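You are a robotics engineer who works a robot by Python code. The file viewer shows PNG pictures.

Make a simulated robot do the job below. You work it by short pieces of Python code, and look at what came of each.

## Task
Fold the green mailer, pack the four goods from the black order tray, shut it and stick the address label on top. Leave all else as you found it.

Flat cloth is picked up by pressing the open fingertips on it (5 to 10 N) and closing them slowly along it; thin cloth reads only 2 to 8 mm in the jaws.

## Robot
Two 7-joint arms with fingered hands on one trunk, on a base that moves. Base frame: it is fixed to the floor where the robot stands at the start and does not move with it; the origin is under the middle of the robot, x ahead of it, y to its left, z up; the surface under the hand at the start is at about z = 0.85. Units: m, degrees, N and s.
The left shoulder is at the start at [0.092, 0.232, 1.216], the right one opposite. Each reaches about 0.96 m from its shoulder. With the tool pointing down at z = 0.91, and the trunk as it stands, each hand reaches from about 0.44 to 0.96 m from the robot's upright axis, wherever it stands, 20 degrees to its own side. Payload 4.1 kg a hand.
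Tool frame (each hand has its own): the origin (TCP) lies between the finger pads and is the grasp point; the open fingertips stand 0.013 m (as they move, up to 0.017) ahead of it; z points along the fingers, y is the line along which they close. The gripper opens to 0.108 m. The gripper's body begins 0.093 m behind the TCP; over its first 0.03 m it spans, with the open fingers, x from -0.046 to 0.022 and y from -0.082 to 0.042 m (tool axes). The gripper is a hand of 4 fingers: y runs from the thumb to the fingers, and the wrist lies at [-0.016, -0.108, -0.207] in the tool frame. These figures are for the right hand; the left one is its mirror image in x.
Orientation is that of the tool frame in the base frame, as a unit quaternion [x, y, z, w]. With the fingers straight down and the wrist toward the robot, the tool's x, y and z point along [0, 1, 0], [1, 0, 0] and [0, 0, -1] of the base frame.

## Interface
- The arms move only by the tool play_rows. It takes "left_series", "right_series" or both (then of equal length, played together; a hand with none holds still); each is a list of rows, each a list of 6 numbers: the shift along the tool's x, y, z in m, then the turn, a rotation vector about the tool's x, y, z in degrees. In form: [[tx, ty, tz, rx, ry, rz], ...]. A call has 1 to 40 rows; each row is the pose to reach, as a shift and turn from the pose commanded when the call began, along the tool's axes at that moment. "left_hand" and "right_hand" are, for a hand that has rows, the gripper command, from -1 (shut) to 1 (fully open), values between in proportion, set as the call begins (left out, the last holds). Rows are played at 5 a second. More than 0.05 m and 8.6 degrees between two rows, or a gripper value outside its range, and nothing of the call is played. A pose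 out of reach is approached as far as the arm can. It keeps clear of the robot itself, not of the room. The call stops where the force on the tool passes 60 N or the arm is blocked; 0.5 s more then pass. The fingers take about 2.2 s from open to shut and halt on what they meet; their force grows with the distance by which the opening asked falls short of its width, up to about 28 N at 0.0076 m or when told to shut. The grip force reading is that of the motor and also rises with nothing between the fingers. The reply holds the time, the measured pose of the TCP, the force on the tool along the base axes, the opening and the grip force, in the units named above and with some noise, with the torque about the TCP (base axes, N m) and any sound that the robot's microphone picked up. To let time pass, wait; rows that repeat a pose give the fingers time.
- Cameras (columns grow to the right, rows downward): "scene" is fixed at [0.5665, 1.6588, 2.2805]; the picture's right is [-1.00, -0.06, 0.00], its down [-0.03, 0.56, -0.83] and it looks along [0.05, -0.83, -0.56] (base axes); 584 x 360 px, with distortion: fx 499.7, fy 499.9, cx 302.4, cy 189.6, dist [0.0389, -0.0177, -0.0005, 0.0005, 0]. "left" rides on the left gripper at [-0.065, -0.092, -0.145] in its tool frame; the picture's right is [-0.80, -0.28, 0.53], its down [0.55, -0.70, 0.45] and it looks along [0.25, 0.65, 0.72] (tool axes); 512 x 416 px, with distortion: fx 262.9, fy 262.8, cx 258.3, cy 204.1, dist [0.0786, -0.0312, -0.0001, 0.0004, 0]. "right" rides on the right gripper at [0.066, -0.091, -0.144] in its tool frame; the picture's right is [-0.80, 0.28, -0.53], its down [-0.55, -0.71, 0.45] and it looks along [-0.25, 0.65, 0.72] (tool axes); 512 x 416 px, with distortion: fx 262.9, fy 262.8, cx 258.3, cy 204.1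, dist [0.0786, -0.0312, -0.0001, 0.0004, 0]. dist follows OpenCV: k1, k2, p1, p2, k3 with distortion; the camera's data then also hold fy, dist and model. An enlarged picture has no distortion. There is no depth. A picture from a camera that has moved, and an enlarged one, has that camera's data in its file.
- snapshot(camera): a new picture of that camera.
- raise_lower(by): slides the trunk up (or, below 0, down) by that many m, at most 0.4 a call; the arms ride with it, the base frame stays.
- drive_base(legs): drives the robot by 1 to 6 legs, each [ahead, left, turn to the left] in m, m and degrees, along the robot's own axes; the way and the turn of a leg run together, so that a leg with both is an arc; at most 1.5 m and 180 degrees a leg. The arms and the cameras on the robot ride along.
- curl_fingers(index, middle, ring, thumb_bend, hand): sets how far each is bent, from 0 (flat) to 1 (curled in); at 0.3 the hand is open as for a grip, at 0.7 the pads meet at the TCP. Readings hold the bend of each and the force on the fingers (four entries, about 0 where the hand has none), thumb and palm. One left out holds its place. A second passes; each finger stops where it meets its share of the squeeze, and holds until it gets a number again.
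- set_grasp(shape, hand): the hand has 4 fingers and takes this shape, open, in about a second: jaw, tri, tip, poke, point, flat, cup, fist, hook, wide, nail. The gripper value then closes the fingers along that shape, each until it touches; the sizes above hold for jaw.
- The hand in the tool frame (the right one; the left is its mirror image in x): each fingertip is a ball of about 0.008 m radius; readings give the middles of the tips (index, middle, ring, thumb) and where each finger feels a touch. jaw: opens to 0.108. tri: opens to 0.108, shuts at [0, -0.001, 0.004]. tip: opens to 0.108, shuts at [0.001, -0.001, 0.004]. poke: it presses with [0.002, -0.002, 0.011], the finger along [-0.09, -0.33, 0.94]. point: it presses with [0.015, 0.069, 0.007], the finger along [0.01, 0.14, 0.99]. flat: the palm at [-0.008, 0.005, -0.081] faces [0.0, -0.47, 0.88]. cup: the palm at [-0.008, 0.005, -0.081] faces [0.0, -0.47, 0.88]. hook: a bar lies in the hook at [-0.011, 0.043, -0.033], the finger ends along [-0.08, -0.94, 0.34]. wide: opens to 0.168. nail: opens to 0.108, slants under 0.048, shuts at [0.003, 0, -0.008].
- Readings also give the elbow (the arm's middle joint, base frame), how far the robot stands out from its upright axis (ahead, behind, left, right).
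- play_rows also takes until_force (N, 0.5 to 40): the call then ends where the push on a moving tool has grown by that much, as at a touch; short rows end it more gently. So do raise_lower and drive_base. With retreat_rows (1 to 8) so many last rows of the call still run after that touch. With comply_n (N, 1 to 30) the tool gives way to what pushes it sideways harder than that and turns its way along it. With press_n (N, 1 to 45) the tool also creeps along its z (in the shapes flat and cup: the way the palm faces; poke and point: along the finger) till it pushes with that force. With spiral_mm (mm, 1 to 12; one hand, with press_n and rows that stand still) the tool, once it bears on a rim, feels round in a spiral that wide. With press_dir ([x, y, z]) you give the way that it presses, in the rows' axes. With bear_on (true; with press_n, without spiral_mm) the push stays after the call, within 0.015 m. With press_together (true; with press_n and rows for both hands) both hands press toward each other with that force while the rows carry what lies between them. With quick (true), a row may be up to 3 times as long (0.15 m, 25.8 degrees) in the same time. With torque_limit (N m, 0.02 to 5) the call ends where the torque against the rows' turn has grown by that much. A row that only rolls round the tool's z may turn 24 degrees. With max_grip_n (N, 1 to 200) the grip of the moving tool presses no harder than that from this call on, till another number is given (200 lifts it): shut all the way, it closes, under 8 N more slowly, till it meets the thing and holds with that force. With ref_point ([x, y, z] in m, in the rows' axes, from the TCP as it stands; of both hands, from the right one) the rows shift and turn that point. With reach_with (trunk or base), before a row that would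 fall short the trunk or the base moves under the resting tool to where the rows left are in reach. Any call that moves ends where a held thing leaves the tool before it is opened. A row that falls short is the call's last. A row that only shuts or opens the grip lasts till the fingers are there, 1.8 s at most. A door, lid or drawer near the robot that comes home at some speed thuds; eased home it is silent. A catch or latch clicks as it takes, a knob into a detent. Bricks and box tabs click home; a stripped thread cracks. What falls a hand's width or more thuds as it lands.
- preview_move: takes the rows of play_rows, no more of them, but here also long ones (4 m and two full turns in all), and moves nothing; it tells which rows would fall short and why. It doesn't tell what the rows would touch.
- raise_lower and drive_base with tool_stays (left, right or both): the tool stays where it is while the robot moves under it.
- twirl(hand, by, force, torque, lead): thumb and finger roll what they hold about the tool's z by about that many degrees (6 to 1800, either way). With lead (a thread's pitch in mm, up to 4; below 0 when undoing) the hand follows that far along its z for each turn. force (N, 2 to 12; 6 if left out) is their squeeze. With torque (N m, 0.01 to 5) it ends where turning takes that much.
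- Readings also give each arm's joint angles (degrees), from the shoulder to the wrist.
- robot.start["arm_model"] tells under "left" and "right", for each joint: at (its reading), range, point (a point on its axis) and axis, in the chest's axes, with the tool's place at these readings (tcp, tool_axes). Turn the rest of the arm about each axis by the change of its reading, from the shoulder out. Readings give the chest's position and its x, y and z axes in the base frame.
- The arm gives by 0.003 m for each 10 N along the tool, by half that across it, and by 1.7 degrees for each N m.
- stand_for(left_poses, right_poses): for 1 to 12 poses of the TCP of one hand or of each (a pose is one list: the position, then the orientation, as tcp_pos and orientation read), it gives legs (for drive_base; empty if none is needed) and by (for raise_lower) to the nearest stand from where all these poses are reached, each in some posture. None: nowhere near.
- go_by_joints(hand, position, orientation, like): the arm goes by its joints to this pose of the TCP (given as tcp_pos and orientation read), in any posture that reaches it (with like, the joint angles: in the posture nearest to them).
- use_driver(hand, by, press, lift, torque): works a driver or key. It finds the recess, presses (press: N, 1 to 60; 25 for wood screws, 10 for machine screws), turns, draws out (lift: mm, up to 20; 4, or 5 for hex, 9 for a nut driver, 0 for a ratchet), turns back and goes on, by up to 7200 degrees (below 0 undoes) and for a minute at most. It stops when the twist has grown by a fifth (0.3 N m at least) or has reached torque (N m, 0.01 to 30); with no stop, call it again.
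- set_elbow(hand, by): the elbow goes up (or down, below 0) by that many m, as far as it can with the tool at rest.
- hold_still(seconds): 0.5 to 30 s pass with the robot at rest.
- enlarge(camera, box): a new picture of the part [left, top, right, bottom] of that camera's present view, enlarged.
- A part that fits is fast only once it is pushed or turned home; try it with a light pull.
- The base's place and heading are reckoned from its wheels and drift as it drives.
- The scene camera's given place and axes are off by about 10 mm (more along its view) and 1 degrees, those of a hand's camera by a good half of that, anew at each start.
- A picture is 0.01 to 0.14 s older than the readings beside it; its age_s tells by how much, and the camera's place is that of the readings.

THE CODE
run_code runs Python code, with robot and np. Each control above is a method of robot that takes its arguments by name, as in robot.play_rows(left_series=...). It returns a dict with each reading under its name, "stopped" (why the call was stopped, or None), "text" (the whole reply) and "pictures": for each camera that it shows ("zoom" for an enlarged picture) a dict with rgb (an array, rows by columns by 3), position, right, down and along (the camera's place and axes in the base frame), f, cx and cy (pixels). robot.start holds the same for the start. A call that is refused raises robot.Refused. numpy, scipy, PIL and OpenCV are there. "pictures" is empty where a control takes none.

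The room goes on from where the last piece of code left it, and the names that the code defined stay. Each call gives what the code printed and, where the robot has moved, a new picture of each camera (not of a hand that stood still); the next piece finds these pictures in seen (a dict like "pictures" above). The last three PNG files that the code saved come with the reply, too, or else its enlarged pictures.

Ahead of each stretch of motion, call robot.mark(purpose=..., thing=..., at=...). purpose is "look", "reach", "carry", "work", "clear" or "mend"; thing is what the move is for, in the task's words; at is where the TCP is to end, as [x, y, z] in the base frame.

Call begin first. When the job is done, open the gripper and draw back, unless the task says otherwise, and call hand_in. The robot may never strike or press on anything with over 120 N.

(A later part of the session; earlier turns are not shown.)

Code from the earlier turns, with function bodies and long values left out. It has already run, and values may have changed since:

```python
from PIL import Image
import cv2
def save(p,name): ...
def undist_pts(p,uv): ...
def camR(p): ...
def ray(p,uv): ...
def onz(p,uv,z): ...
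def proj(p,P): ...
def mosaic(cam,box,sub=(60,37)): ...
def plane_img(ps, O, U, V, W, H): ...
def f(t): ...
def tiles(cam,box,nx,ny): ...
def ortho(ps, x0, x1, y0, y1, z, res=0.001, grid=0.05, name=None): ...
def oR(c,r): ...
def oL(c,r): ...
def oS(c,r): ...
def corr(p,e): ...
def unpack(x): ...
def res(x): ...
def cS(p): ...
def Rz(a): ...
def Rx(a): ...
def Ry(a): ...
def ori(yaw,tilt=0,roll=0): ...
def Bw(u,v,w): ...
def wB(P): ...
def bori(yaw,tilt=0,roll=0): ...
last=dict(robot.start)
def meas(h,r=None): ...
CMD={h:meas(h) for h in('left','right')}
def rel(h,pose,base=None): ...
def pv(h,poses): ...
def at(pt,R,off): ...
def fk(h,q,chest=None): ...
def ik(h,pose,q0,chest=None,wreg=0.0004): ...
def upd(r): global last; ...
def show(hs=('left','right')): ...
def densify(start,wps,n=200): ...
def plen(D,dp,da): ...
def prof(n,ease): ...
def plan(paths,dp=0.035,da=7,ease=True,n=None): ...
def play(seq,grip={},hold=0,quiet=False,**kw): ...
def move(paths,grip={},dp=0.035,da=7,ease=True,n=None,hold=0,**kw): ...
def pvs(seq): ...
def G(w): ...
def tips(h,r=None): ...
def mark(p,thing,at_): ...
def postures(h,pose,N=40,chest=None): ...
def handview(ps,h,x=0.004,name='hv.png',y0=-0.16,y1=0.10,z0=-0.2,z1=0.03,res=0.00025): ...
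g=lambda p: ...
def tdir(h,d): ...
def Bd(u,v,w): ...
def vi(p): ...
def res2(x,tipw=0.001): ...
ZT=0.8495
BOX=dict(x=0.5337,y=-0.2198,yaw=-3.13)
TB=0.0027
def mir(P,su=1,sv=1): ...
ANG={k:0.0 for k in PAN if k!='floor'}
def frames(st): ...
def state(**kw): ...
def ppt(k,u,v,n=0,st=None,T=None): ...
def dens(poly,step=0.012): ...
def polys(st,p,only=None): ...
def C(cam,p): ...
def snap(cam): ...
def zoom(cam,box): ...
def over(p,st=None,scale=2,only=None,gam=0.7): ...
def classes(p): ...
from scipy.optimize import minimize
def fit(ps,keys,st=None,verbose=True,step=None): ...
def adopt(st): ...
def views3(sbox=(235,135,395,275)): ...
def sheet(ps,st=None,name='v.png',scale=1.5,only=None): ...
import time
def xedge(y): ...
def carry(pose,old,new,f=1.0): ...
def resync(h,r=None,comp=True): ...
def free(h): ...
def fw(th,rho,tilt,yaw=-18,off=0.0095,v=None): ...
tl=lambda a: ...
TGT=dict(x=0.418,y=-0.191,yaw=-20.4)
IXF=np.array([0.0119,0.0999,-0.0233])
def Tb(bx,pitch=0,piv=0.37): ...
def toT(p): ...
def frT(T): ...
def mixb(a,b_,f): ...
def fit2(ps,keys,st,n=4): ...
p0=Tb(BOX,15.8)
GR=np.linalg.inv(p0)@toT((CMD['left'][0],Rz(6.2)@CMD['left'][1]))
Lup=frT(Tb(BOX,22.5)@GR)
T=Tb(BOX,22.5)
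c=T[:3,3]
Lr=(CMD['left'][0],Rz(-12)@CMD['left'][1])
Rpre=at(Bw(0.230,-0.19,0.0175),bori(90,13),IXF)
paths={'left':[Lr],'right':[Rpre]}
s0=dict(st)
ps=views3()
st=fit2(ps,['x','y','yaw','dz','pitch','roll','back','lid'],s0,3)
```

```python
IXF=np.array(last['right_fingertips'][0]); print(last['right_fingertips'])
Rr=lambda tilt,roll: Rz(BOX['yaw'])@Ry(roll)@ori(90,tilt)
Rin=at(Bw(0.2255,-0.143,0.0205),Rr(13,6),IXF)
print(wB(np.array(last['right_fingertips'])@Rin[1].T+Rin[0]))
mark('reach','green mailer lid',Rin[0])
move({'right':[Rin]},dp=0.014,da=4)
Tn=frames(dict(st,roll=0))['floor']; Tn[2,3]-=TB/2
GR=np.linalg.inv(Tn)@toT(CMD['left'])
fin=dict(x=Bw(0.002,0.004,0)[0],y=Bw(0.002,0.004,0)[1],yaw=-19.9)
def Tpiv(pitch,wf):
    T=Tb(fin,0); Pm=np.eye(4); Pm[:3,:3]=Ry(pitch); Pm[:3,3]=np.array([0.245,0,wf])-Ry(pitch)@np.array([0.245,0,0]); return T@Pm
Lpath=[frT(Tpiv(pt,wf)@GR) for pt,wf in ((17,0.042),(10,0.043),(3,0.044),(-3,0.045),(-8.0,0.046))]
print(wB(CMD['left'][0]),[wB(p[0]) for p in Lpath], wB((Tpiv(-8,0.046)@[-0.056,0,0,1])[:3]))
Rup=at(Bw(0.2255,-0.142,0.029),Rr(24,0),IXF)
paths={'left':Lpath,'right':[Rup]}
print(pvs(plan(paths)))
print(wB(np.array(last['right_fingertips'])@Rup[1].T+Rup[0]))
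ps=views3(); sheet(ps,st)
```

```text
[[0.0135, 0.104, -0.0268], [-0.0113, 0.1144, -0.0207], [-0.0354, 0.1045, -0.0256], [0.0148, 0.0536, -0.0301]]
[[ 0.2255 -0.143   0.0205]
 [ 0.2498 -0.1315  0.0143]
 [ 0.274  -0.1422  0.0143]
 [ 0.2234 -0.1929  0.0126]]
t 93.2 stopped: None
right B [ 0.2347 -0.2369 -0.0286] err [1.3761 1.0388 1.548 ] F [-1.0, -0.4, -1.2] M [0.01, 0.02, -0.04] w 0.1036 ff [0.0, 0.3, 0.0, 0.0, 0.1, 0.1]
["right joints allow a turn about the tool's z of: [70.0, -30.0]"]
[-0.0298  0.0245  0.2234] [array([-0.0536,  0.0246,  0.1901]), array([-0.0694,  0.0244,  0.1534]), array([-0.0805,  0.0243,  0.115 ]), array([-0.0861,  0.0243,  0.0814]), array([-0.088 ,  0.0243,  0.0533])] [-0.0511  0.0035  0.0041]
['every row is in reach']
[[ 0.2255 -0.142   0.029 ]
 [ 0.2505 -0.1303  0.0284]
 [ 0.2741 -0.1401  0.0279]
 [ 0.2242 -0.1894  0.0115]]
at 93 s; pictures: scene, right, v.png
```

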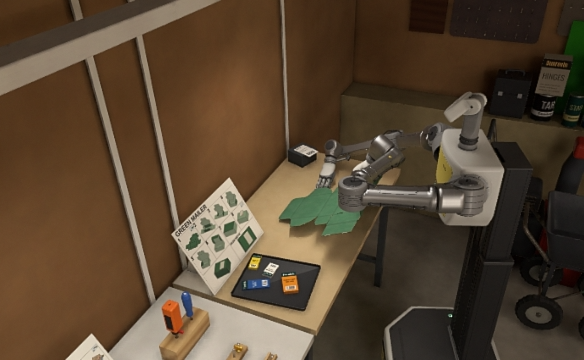

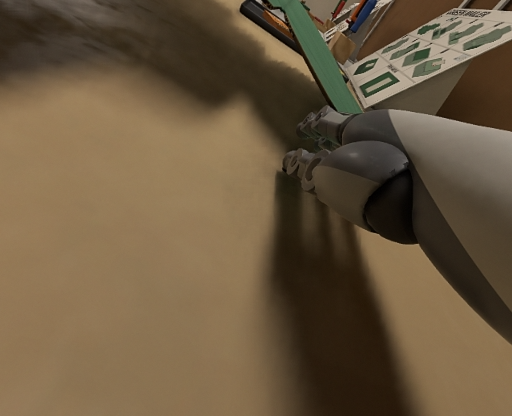

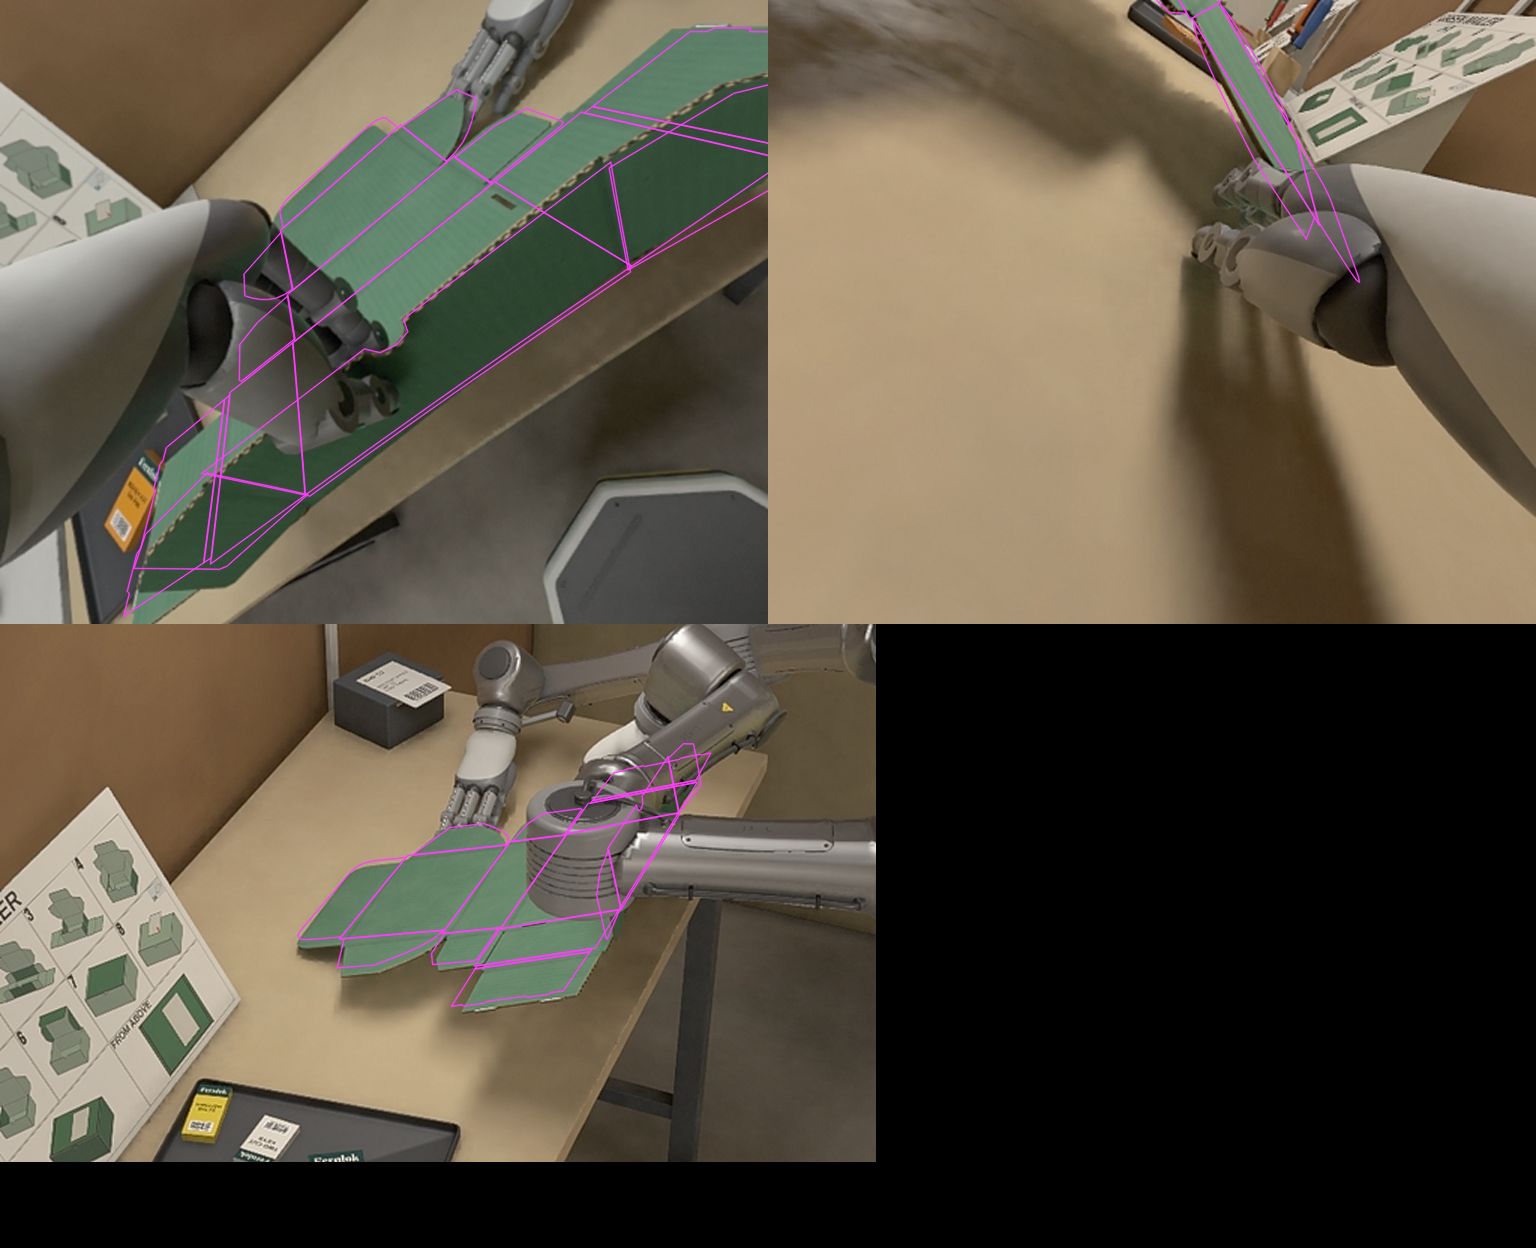

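```python
Lpath=[(p,Rz(-3*min(1,(i+1)/2))@R) for i,(p,R) in enumerate(Lpath)]
Rup=at(Bw(0.2255,-0.138,0.029),Rr(24,0),IXF)
seq=plan({'left':Lpath},dp=0.02,da=4); n=len(seq['left'])
rs=plan({'right':[Rup]},n=5)['right']; seq['right']=rs+[rs[-1]]*(n-5)
print(pvs(seq))
mark('carry','green mailer',Lpath[-1][0])
r=play(seq,hold=1); print(r.get('right_touch'))
ps=views3(); s0=state(x=fin['x'],y=fin['y'],yaw=-19,dz=0.012,pitch=-8,roll=0,back=0,lid=-1,front=80)
st=fit2(ps,['x','y','yaw','dz','pitch','roll','back'],s0,3); sheet(ps,st)
for uv in ((0.2167,-0.1717),(0.2669,-0.1716)): print(wB(ppt('duR',*uv,-TB/2,st)))
print(wB(tips('right')))
```

```text
['every row is in reach']
t 96.1 stopped: None
left B [-0.0882  0.0233  0.0538] err [-0.4685 -0.8056  0.5271] F [-0.7, 1.1, 0.4] M [-0.01, -0.02, 0.13] w 0.0 ff [9.4, 2.3, 0.4, 0.0, 12.1, 0.1]
right B [ 0.2394 -0.2198 -0.0373] err [1.2103 1.9867 0.4836] F [-0.4, -0.4, 0.3] M [0.0, 0.0, -0.03] w 0.0002 ff [0.1, 0.5, 0.0, 0.1, 0.0, 0.1]
["left joints allow a turn about the tool's z of: [180.0, -10.0]", "right joints allow a turn about the tool's z of: [80.0, -30.0]"]
[None, [-0.0098, 0.094, -0.054], None, None]
{'x': 0.421, 'y': -0.1886, 'yaw': -17.6, 'dz': 0.0102, 'pitch': -5.9, 'roll': -0.6, 'back': 4.2}
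[ 0.2245 -0.1576  0.0436]
[ 0.274  -0.155   0.0516]
[[ 0.2279 -0.1346  0.0279]
 [ 0.2503 -0.1232  0.0284]
 [ 0.2738 -0.1336  0.0291]
 [ 0.2244 -0.1829  0.0118]]
at 96 s; pictures: scene, right, left, v.png
```

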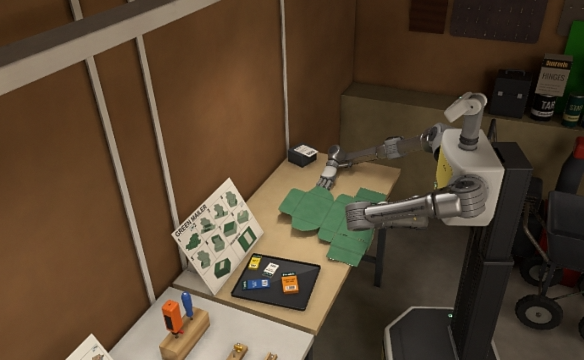

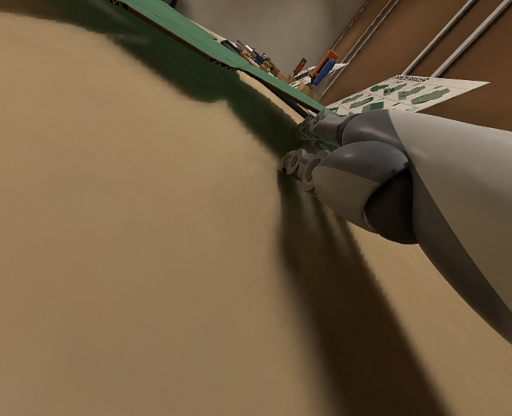

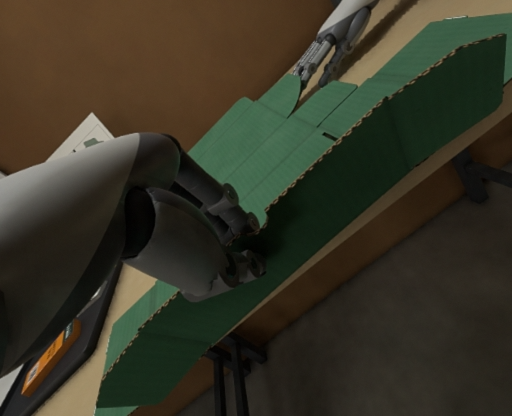

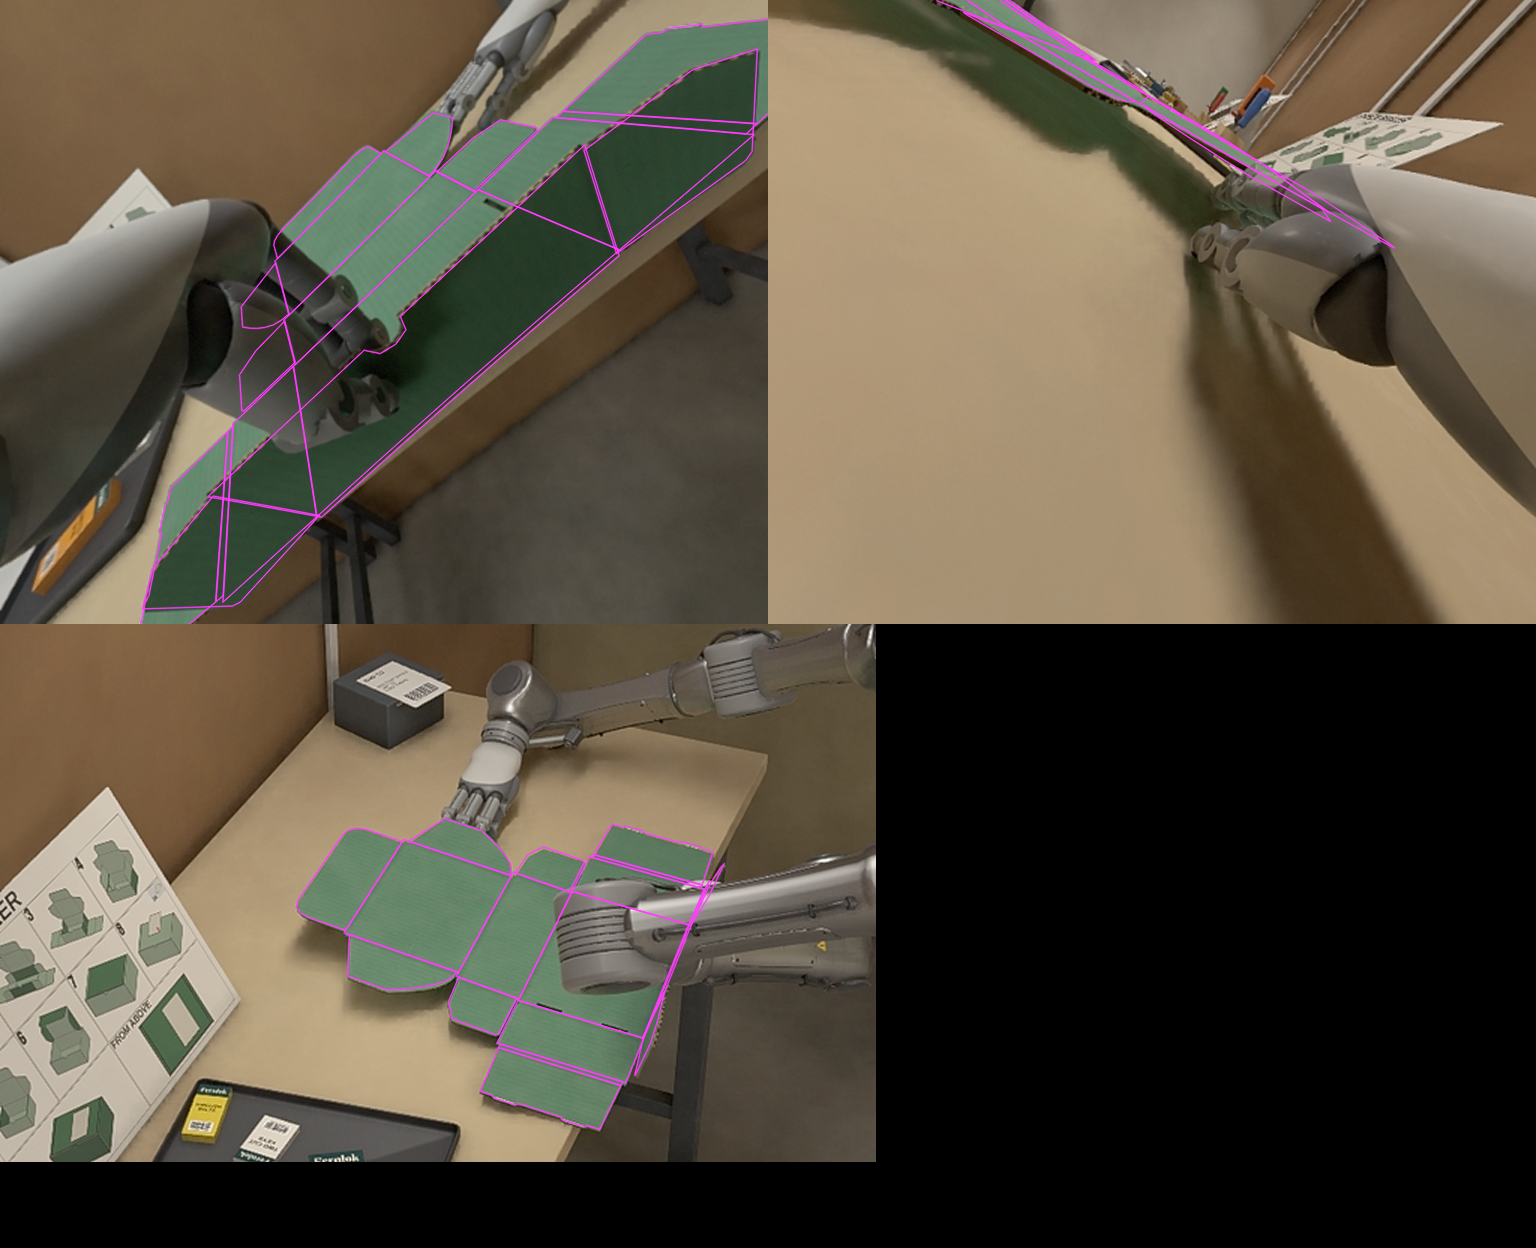

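```python
mark('carry','green mailer',CMD['right'][0]+Bd(0,-0.017,0))
move({'right':[(CMD['right'][0]+Bd(-0.004,-0.017,0),CMD['right'][1])]},dp=0.007)
mark('clear','green mailer front wall',CMD['left'][0]+[0,0,0.06])
play({'left':[CMD['left']]*2},grip={'left':G(0.045)},max_grip_n=200)
ps=views3(); s0=dict(st,yaw=-19.5); st=fit2(ps,['x','y','yaw','dz','pitch','roll','back'],s0,3); sheet(ps,st)
for uv in ((0.2167,-0.1717),(0.2669,-0.1716)): print(wB(ppt('duR',*uv,-TB/2,st)))
print(wB(tips('right')),last.get('right_touch'))
```

```text
t 97.4 stopped: None
right B [ 0.2361 -0.2375 -0.037 ] err [1.5852 1.1262 0.7836] F [0.0, 0.1, -0.8] M [0.0, 0.0, 0.02] w 0.104 ff [0.5, 0.0, 0.0, 0.0, 0.0, 0.0]
["right joints allow a turn about the tool's z of: [80.0, -30.0]"]
t 99.3 stopped: None
left B [-0.0883  0.0233  0.0539] err [-0.5685 -0.8056  0.6271] F [-0.2, 0.4, -0.2] M [-0.02, 0.02, -0.03] w 0.045 ff [0.1, 0.1, 0.0, 0.0, 0.1, 0.0]
["left joints allow a turn about the tool's z of: [180.0, -10.0]"]
{'x': 0.4183, 'y': -0.1898, 'yaw': -20.0, 'dz': 0.0078, 'pitch': -5.2, 'roll': -0.4, 'back': 4.8}
[ 0.2156 -0.1688  0.0395]
[ 0.2652 -0.1683  0.0474]
[[ 0.2233 -0.1522  0.0281]
 [ 0.2464 -0.1412  0.0223]
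 [ 0.2704 -0.151   0.0292]
 [ 0.221  -0.2003  0.0119]] [[0.0138, 0.096, -0.0471], None, None, None]
at 99 s; pictures: scene, right, left, v.png
```

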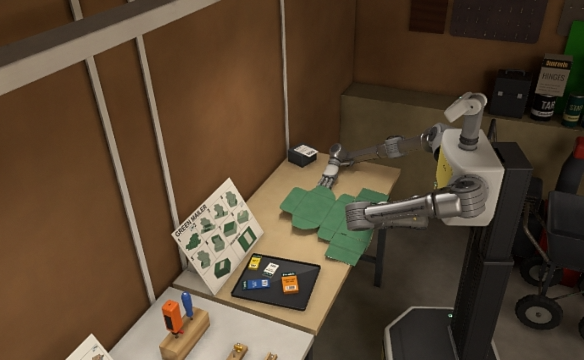

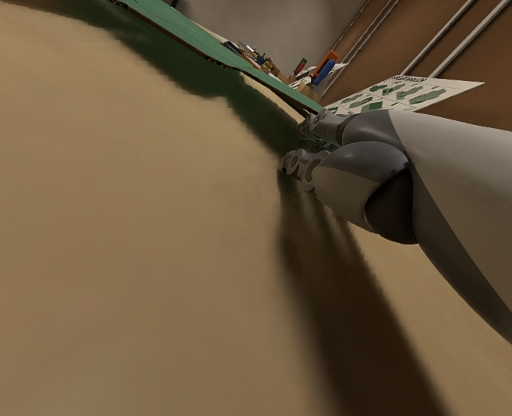

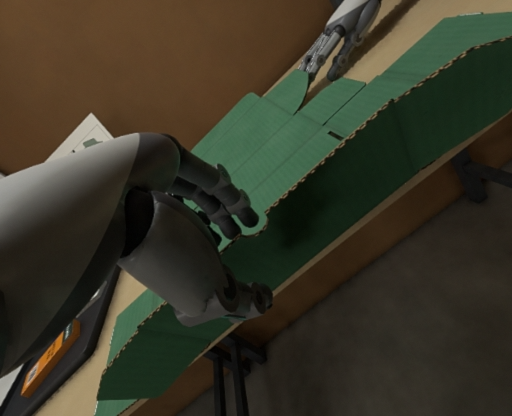

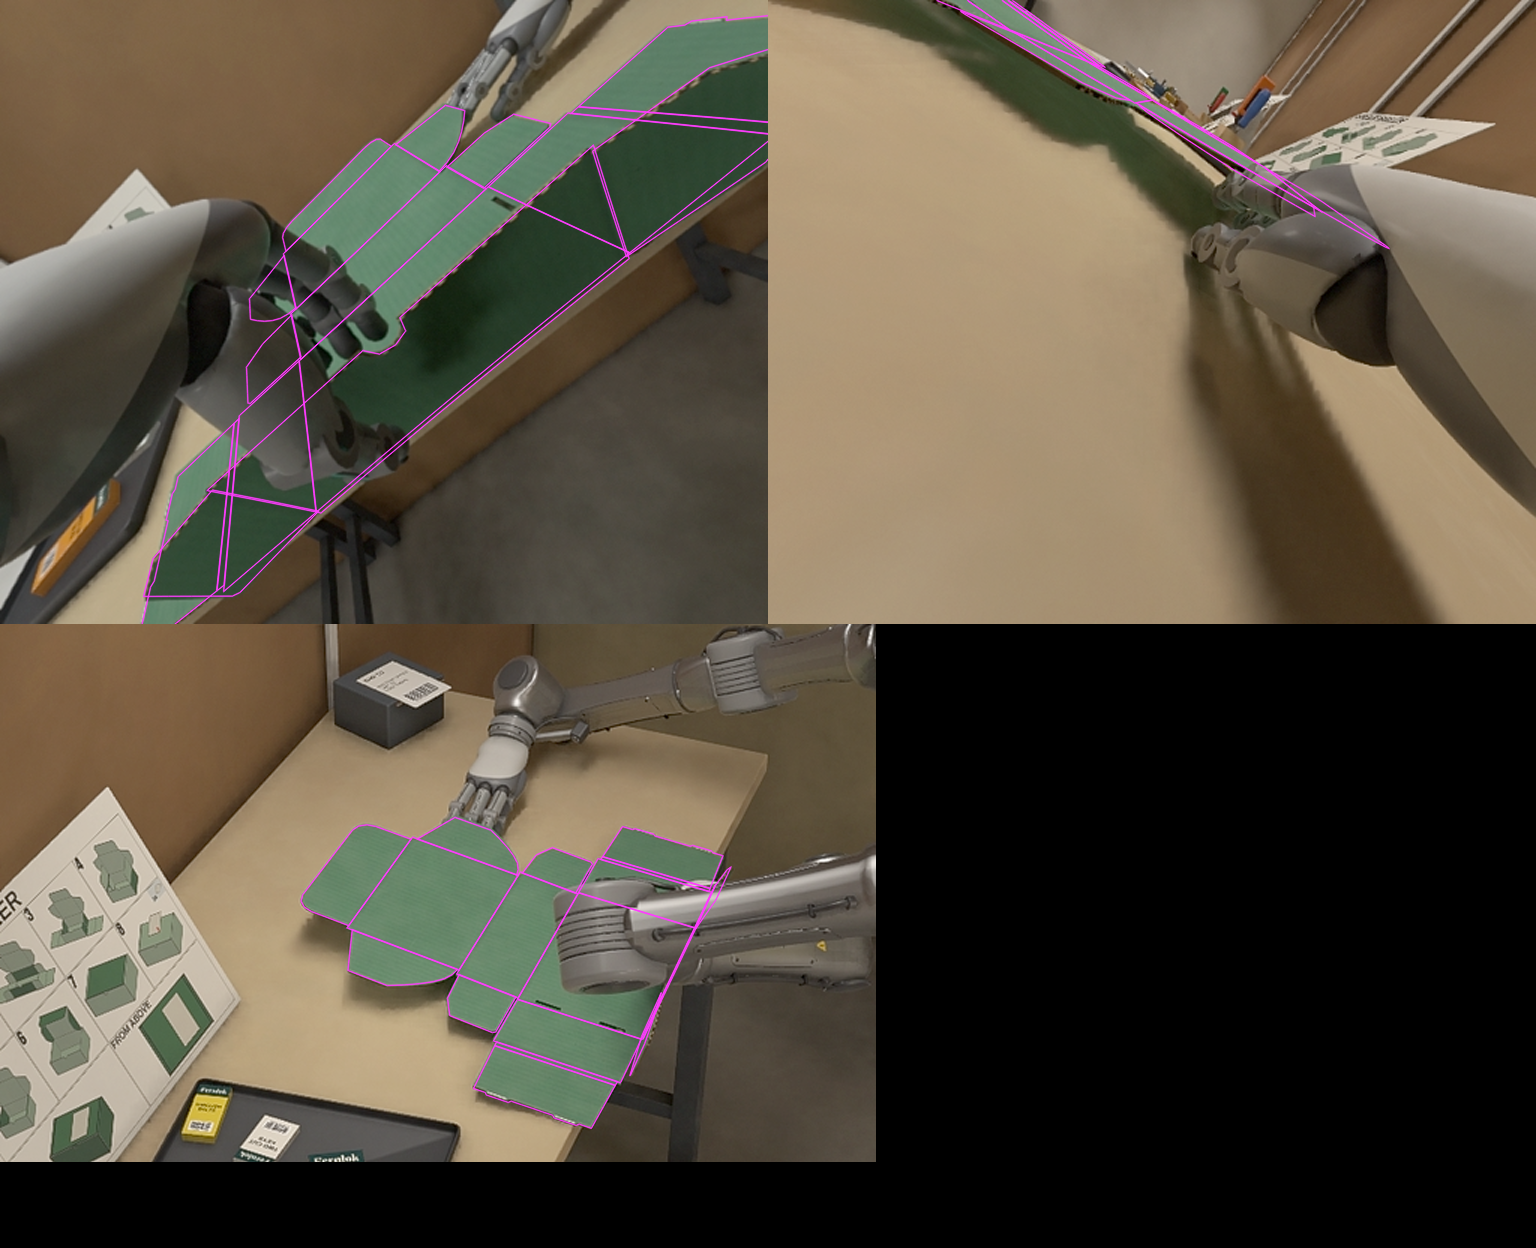

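```python
BOX.update(x=st['x'],y=st['y'],yaw=st['yaw']); ANG['front']=80.5
Lh=(Bw(-0.006,0.04,0.026),bori(-72,1))
paths={'left':[(Bw(-0.09,0.024,0.098),CMD['left'][1]),(Bw(-0.07,0.028,0.112),bori(-20,10)),(Bw(-0.015,0.038,0.10),bori(-62,3)),(Bw(-0.006,0.04,0.07),bori(-72,1)),Lh]}
print(pvs(plan(paths)))
mark('reach','green mailer floor',Bw(-0.006,0.04,0.015))
move(paths,grip={'left':G(0.085)},dp=0.03,da=8)
mark('work','green mailer floor',Bw(-0.006,0.04,0.015))
r=play({'left':[CMD['left']]*6},press_n=24,bear_on=True,press_dir=tdir('left',[0,0,-1])); show()
ps=views3(); st=fit2(ps,['x','y','yaw','back','lid','duR'],state(back=13,lid=2,duR=4),3); sheet(ps,st)
for uv in ((0.2167,-0.1717),(0.2669,-0.1716)): print(wB(ppt('duR',*uv,-TB/2,st)))
print(wB(tips('right')),last.get('right_touch'))
```

```text
['every row is in reach']
t 102.4 stopped: None
left B [-0.0068  0.0398  0.0259] err [-0.7969  0.032  -0.1   ] F [0.2, -0.1, 1.0] M [0.02, -0.01, 0.0] w 0.0863 ff [0.0, 0.0, 0.1, 0.1, 0.0, 0.1]
["left joints allow a turn about the tool's z of: [130.0, -140.0]"]
t 104.1 stopped: None
left B [-0.0061  0.0377  0.0144] err [-0.05  0.1  12.1 ] F [-0.2, 0.4, 24.2] M [0.19, -0.18, 0.18] w 0.0841 ff [0.0, 11.4, 0.0, 0.0, 13.2, 0.1]
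["left joints allow a turn about the tool's z of: [130.0, -140.0]"]
left B [-0.0061  0.0377  0.0144] err [-0.05  0.1  12.1 ] F [-0.2, 0.4, 24.2] M [0.19, -0.18, 0.18] w 0.0841 ff [0.0, 11.4, 0.0, 0.0, 13.2, 0.1]
right B [ 0.2342 -0.2416 -0.0381] err [ 0.9852  0.2262 -0.3164] F [0.7, -1.8, -1.0] M [0.03, 0.0, -0.02] w 0.1035 ff [1.7, 0.0, 0.0, 0.0, 0.1, 0.0]
{'x': 0.4207, 'y': -0.1927, 'yaw': -21.3, 'back': 2.5, 'lid': 9.0, 'duR': 20.7}
[ 0.2101 -0.1744  0.04  ]
[ 0.2593 -0.1754  0.05  ]
[[ 0.2224 -0.1572  0.0274]
 [ 0.2451 -0.1456  0.0215]
 [ 0.269  -0.1556  0.0284]
 [ 0.2194 -0.2046  0.011 ]] [[0.0138, 0.0996, -0.044], None, None, None]
at 104 s; pictures: scene, left, v.png
```

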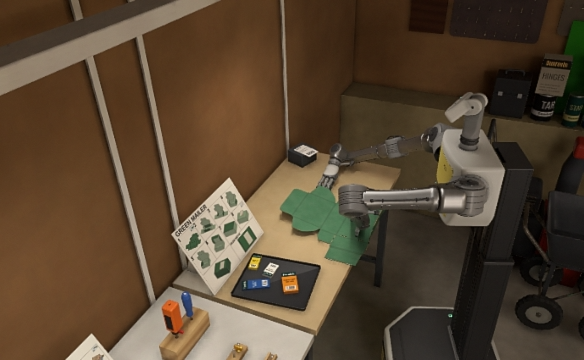

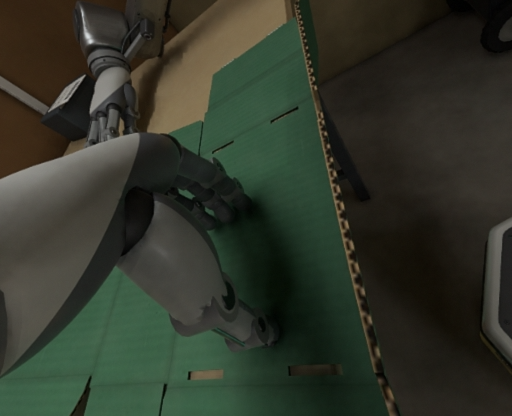

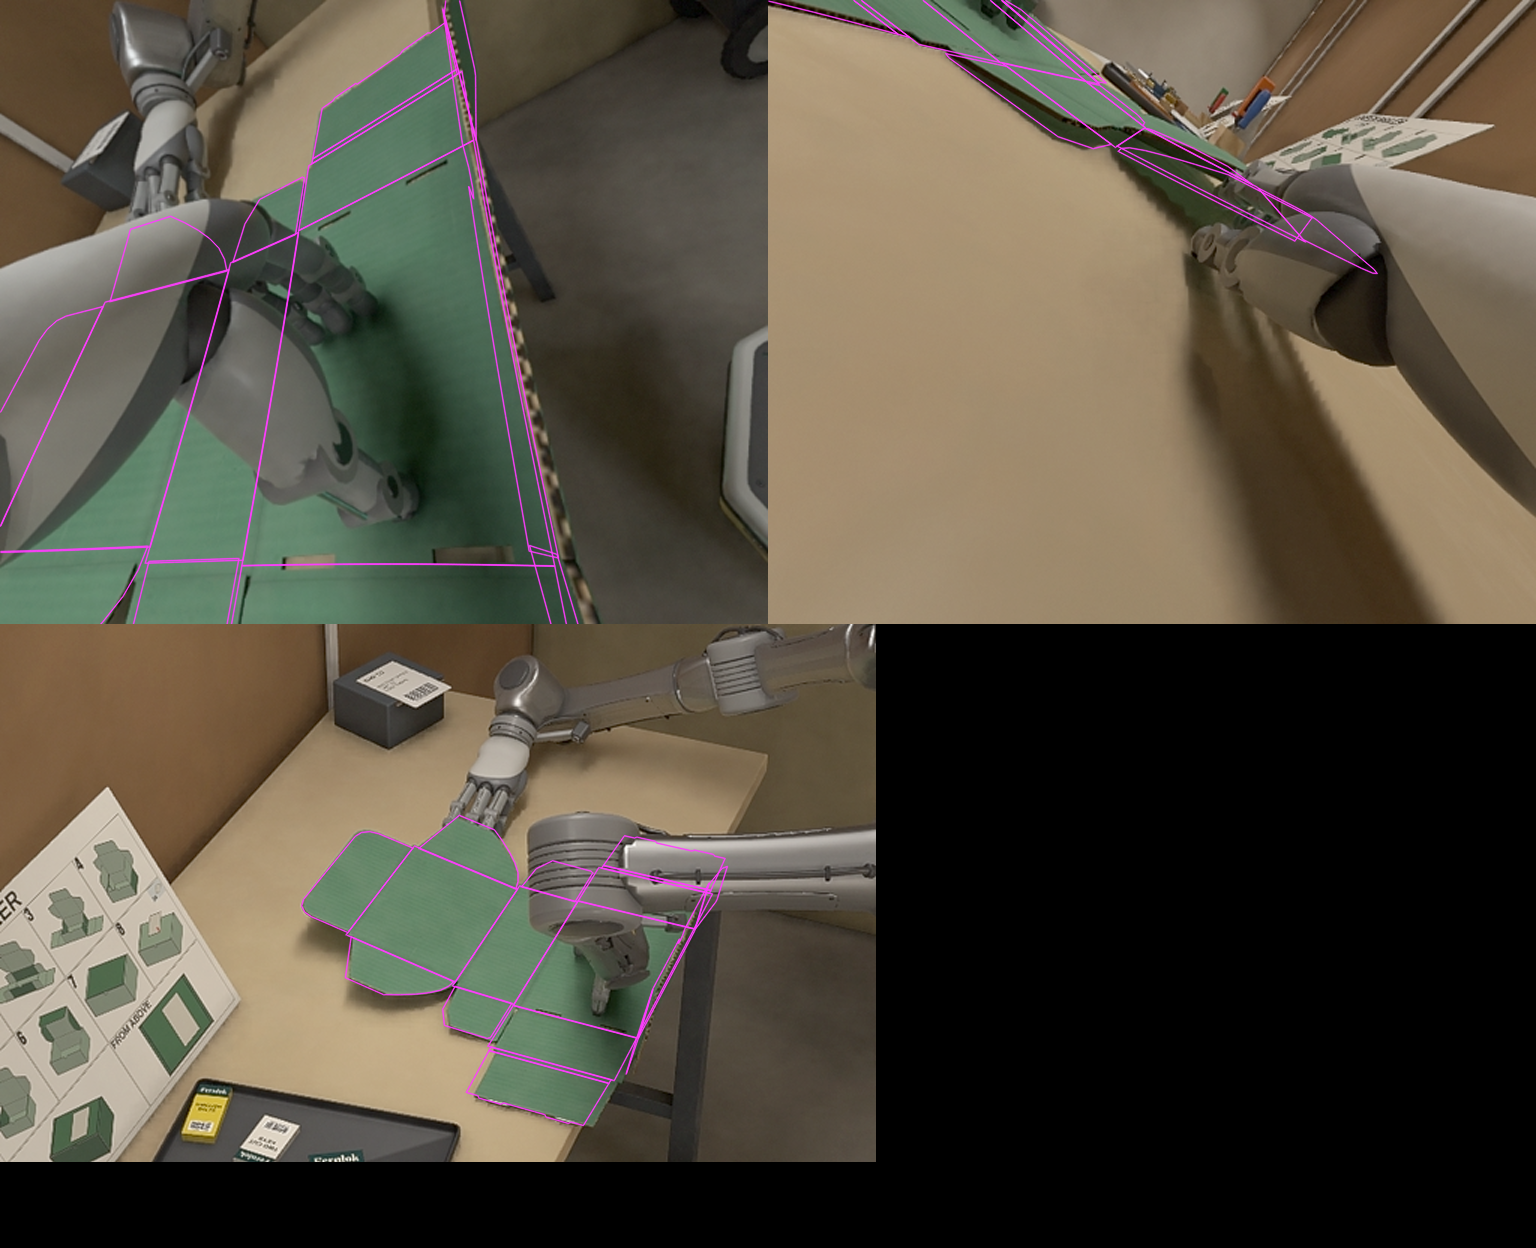

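```python
def fitc(ps,keys,st,iters=14,pop=28,sig=1.0,seed=0,prior=0.0):
    st=dict(st); data=[]
    for p in ps:
        gr,bg=classes(p); h,w=gr.shape
        m=np.zeros((h,w),np.uint8)
        for q in polys(st,p).values(): cv2.fillPoly(m,[np.round(np.clip(q,-3000,3000)).astype(np.int32)],1)
        near=cv2.dilate(m,np.ones((61,61),np.uint8))>0
        data.append((p,(bg.astype(np.float32)-(gr&near))))
    sc=np.array([0.003 if k in('x','y','dz') else (1.0 if k in('yaw','pitch','roll') else 4.0) for k in keys])
    x0=np.array([st.get(k,0) for k in keys]); n=len(keys)
    def cost(x):
        s=dict(st); s.update(zip(keys,x0+x*sc)); c=prior*float(x@x)
        for p,Wt in data:
            h,w=Wt.shape; m=np.zeros((2*h,2*w),np.uint8)
            for q in polys(s,p).values(): cv2.fillPoly(m,[np.round(np.clip((q+0.5)*2-0.5,-5000,5000)*16).astype(np.int32)],255,cv2.LINE_8,4)
            c+=float((cv2.resize(m,(w,h),interpolation=cv2.INTER_AREA)*Wt).sum())/255
        return c
    rg=np.random.default_rng(seed); mu=np.zeros(n); Cv=np.eye(n)*sig**2; k=pop//4+1; wts=np.log(k+0.5)-np.log(np.arange(1,k+1)); wts/=wts.sum()
    for it in range(iters):
        X=rg.multivariate_normal(mu,Cv,pop); X[0]=mu; cs=np.array([cost(x) for x in X]); e=X[np.argsort(cs)[:k]]
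        d=e-mu; Cv=0.55*Cv+0.45*(d.T*wts)@d; mu=wts@e
    r=minimize(cost,mu,method='Nelder-Mead',options=dict(initial_simplex=np.vstack([mu,mu+np.eye(n)*0.3]),xatol=0.03,fatol=1,maxfev=50*n))
    st.update(zip(keys,map(float,x0+r.x*sc))); print({k:round(st[k],4 if k in('x','y','dz') else 1) for k in keys},round(r.fun))
    return st
t0=time.time()
st=fitc(ps,['x','y','yaw','back','lid','duR'],state(back=12,lid=2,duR=4),prior=10); print(time.time()-t0); sheet(ps,st)
for uv in ((0.2167,-0.1717),(0.2669,-0.1716)): print(wB(ppt('duR',*uv,-TB/2,st)))
```

```text
{'x': 0.4207, 'y': -0.1926, 'yaw': -21.3, 'back': 3.1, 'lid': 8.6, 'duR': 14.4} -91887
8.522380113601685
[ 0.2115 -0.1764  0.0338]
[ 0.2606 -0.1774  0.0439]
at 104 s; pictures: v.png
```

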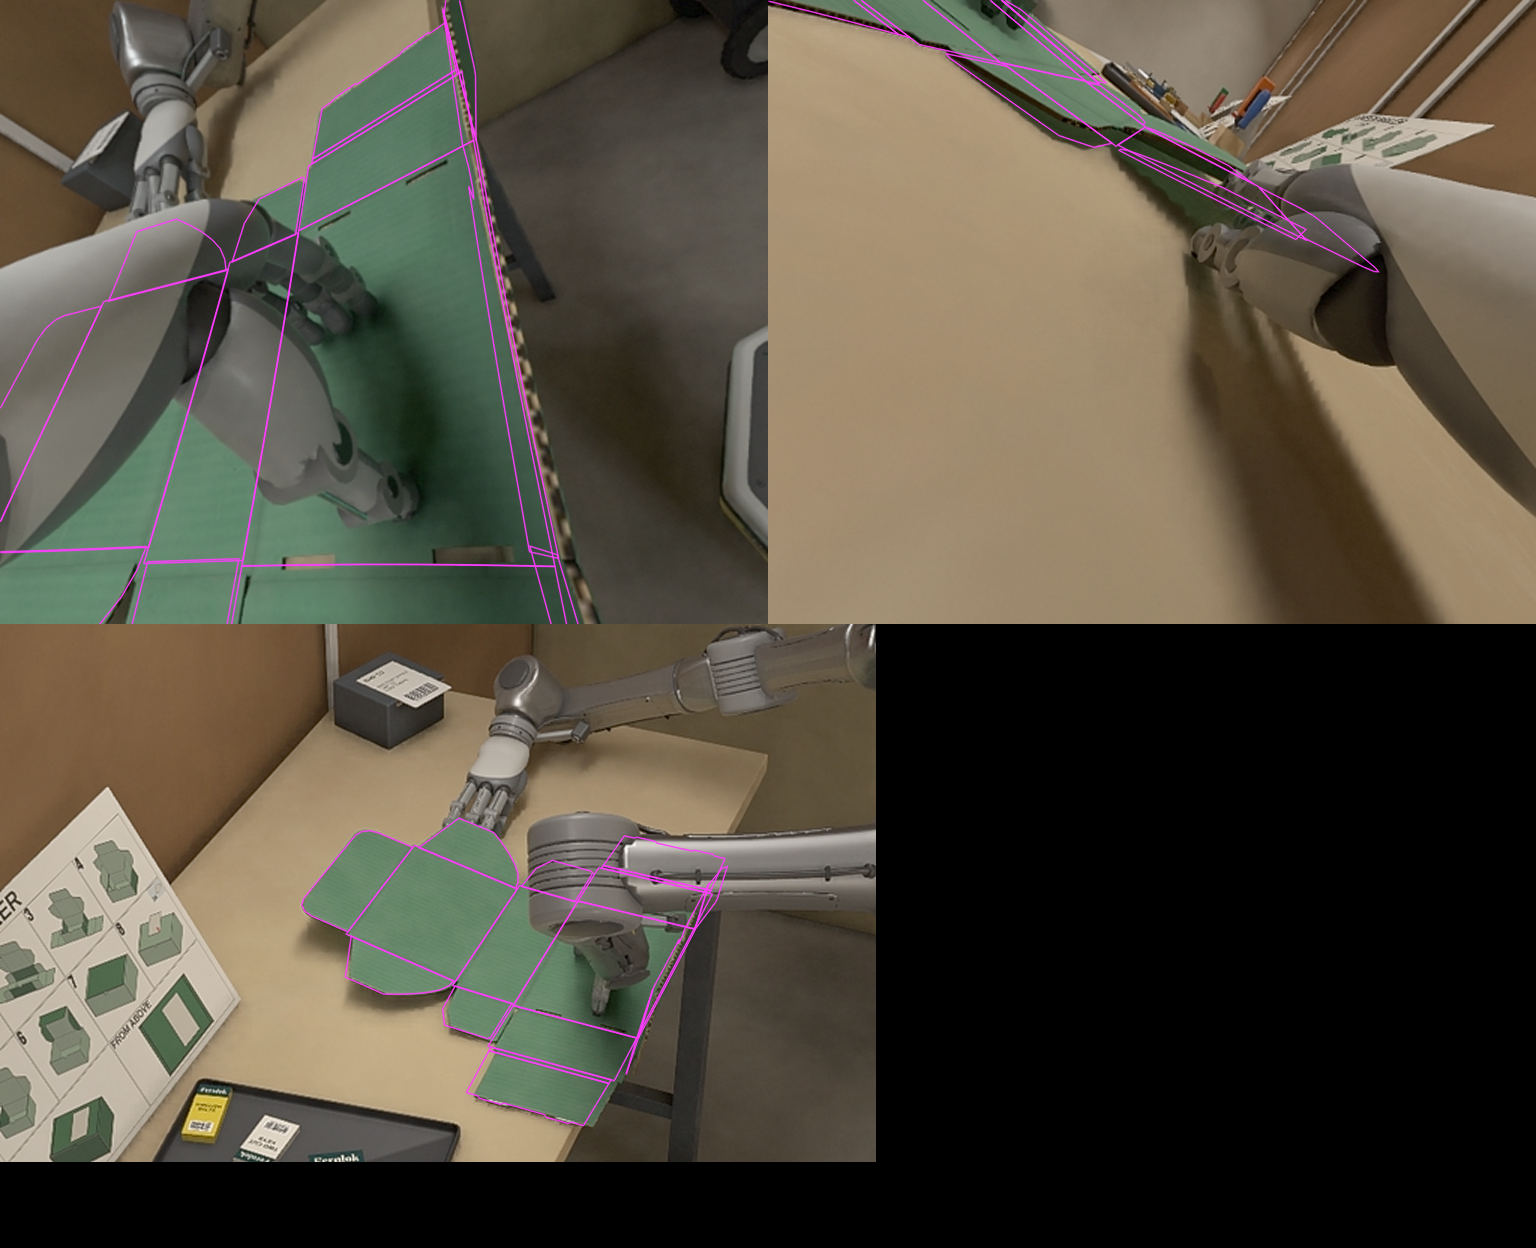

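```python
def classes(p):
    im=cv2.GaussianBlur(np.asarray(p['rgb']).astype(np.float32),(0,0),0.6); r_,g_,b_=im[...,0],im[...,1],im[...,2]
    green=(g_>1.3*r_)&(g_>1.12*b_)&(g_>25)&(b_>0.56*g_)
    bg=(r_>1.1*g_)&(r_>1.35*b_)&(r_>60)
    return green,bg
st=fitc(ps,['x','y','yaw','back','lid','duR'],state(back=12,lid=2,duR=4),prior=10); sheet(ps,st)
for uv in ((0.2167,-0.1717),(0.2669,-0.1716)): print(wB(ppt('duR',*uv,-TB/2,st)))
ims=[]
for p in ps:
    gr,bg=classes(p); ims.append(np.pad((np.dstack([bg,gr,gr*0])*255).astype(np.uint8),((0,416-gr.shape[0]),(0,0),(0,0))))
Image.fromarray(np.hstack(ims)).save('c.png')
```

```text
{'x': 0.417, 'y': -0.1883, 'yaw': -19.9, 'back': 9.9, 'lid': 2.1, 'duR': 8.0} -88196
[ 0.2109 -0.17    0.0359]
[ 0.26   -0.1698  0.0463]
at 104 s; pictures: v.png, c.png
```

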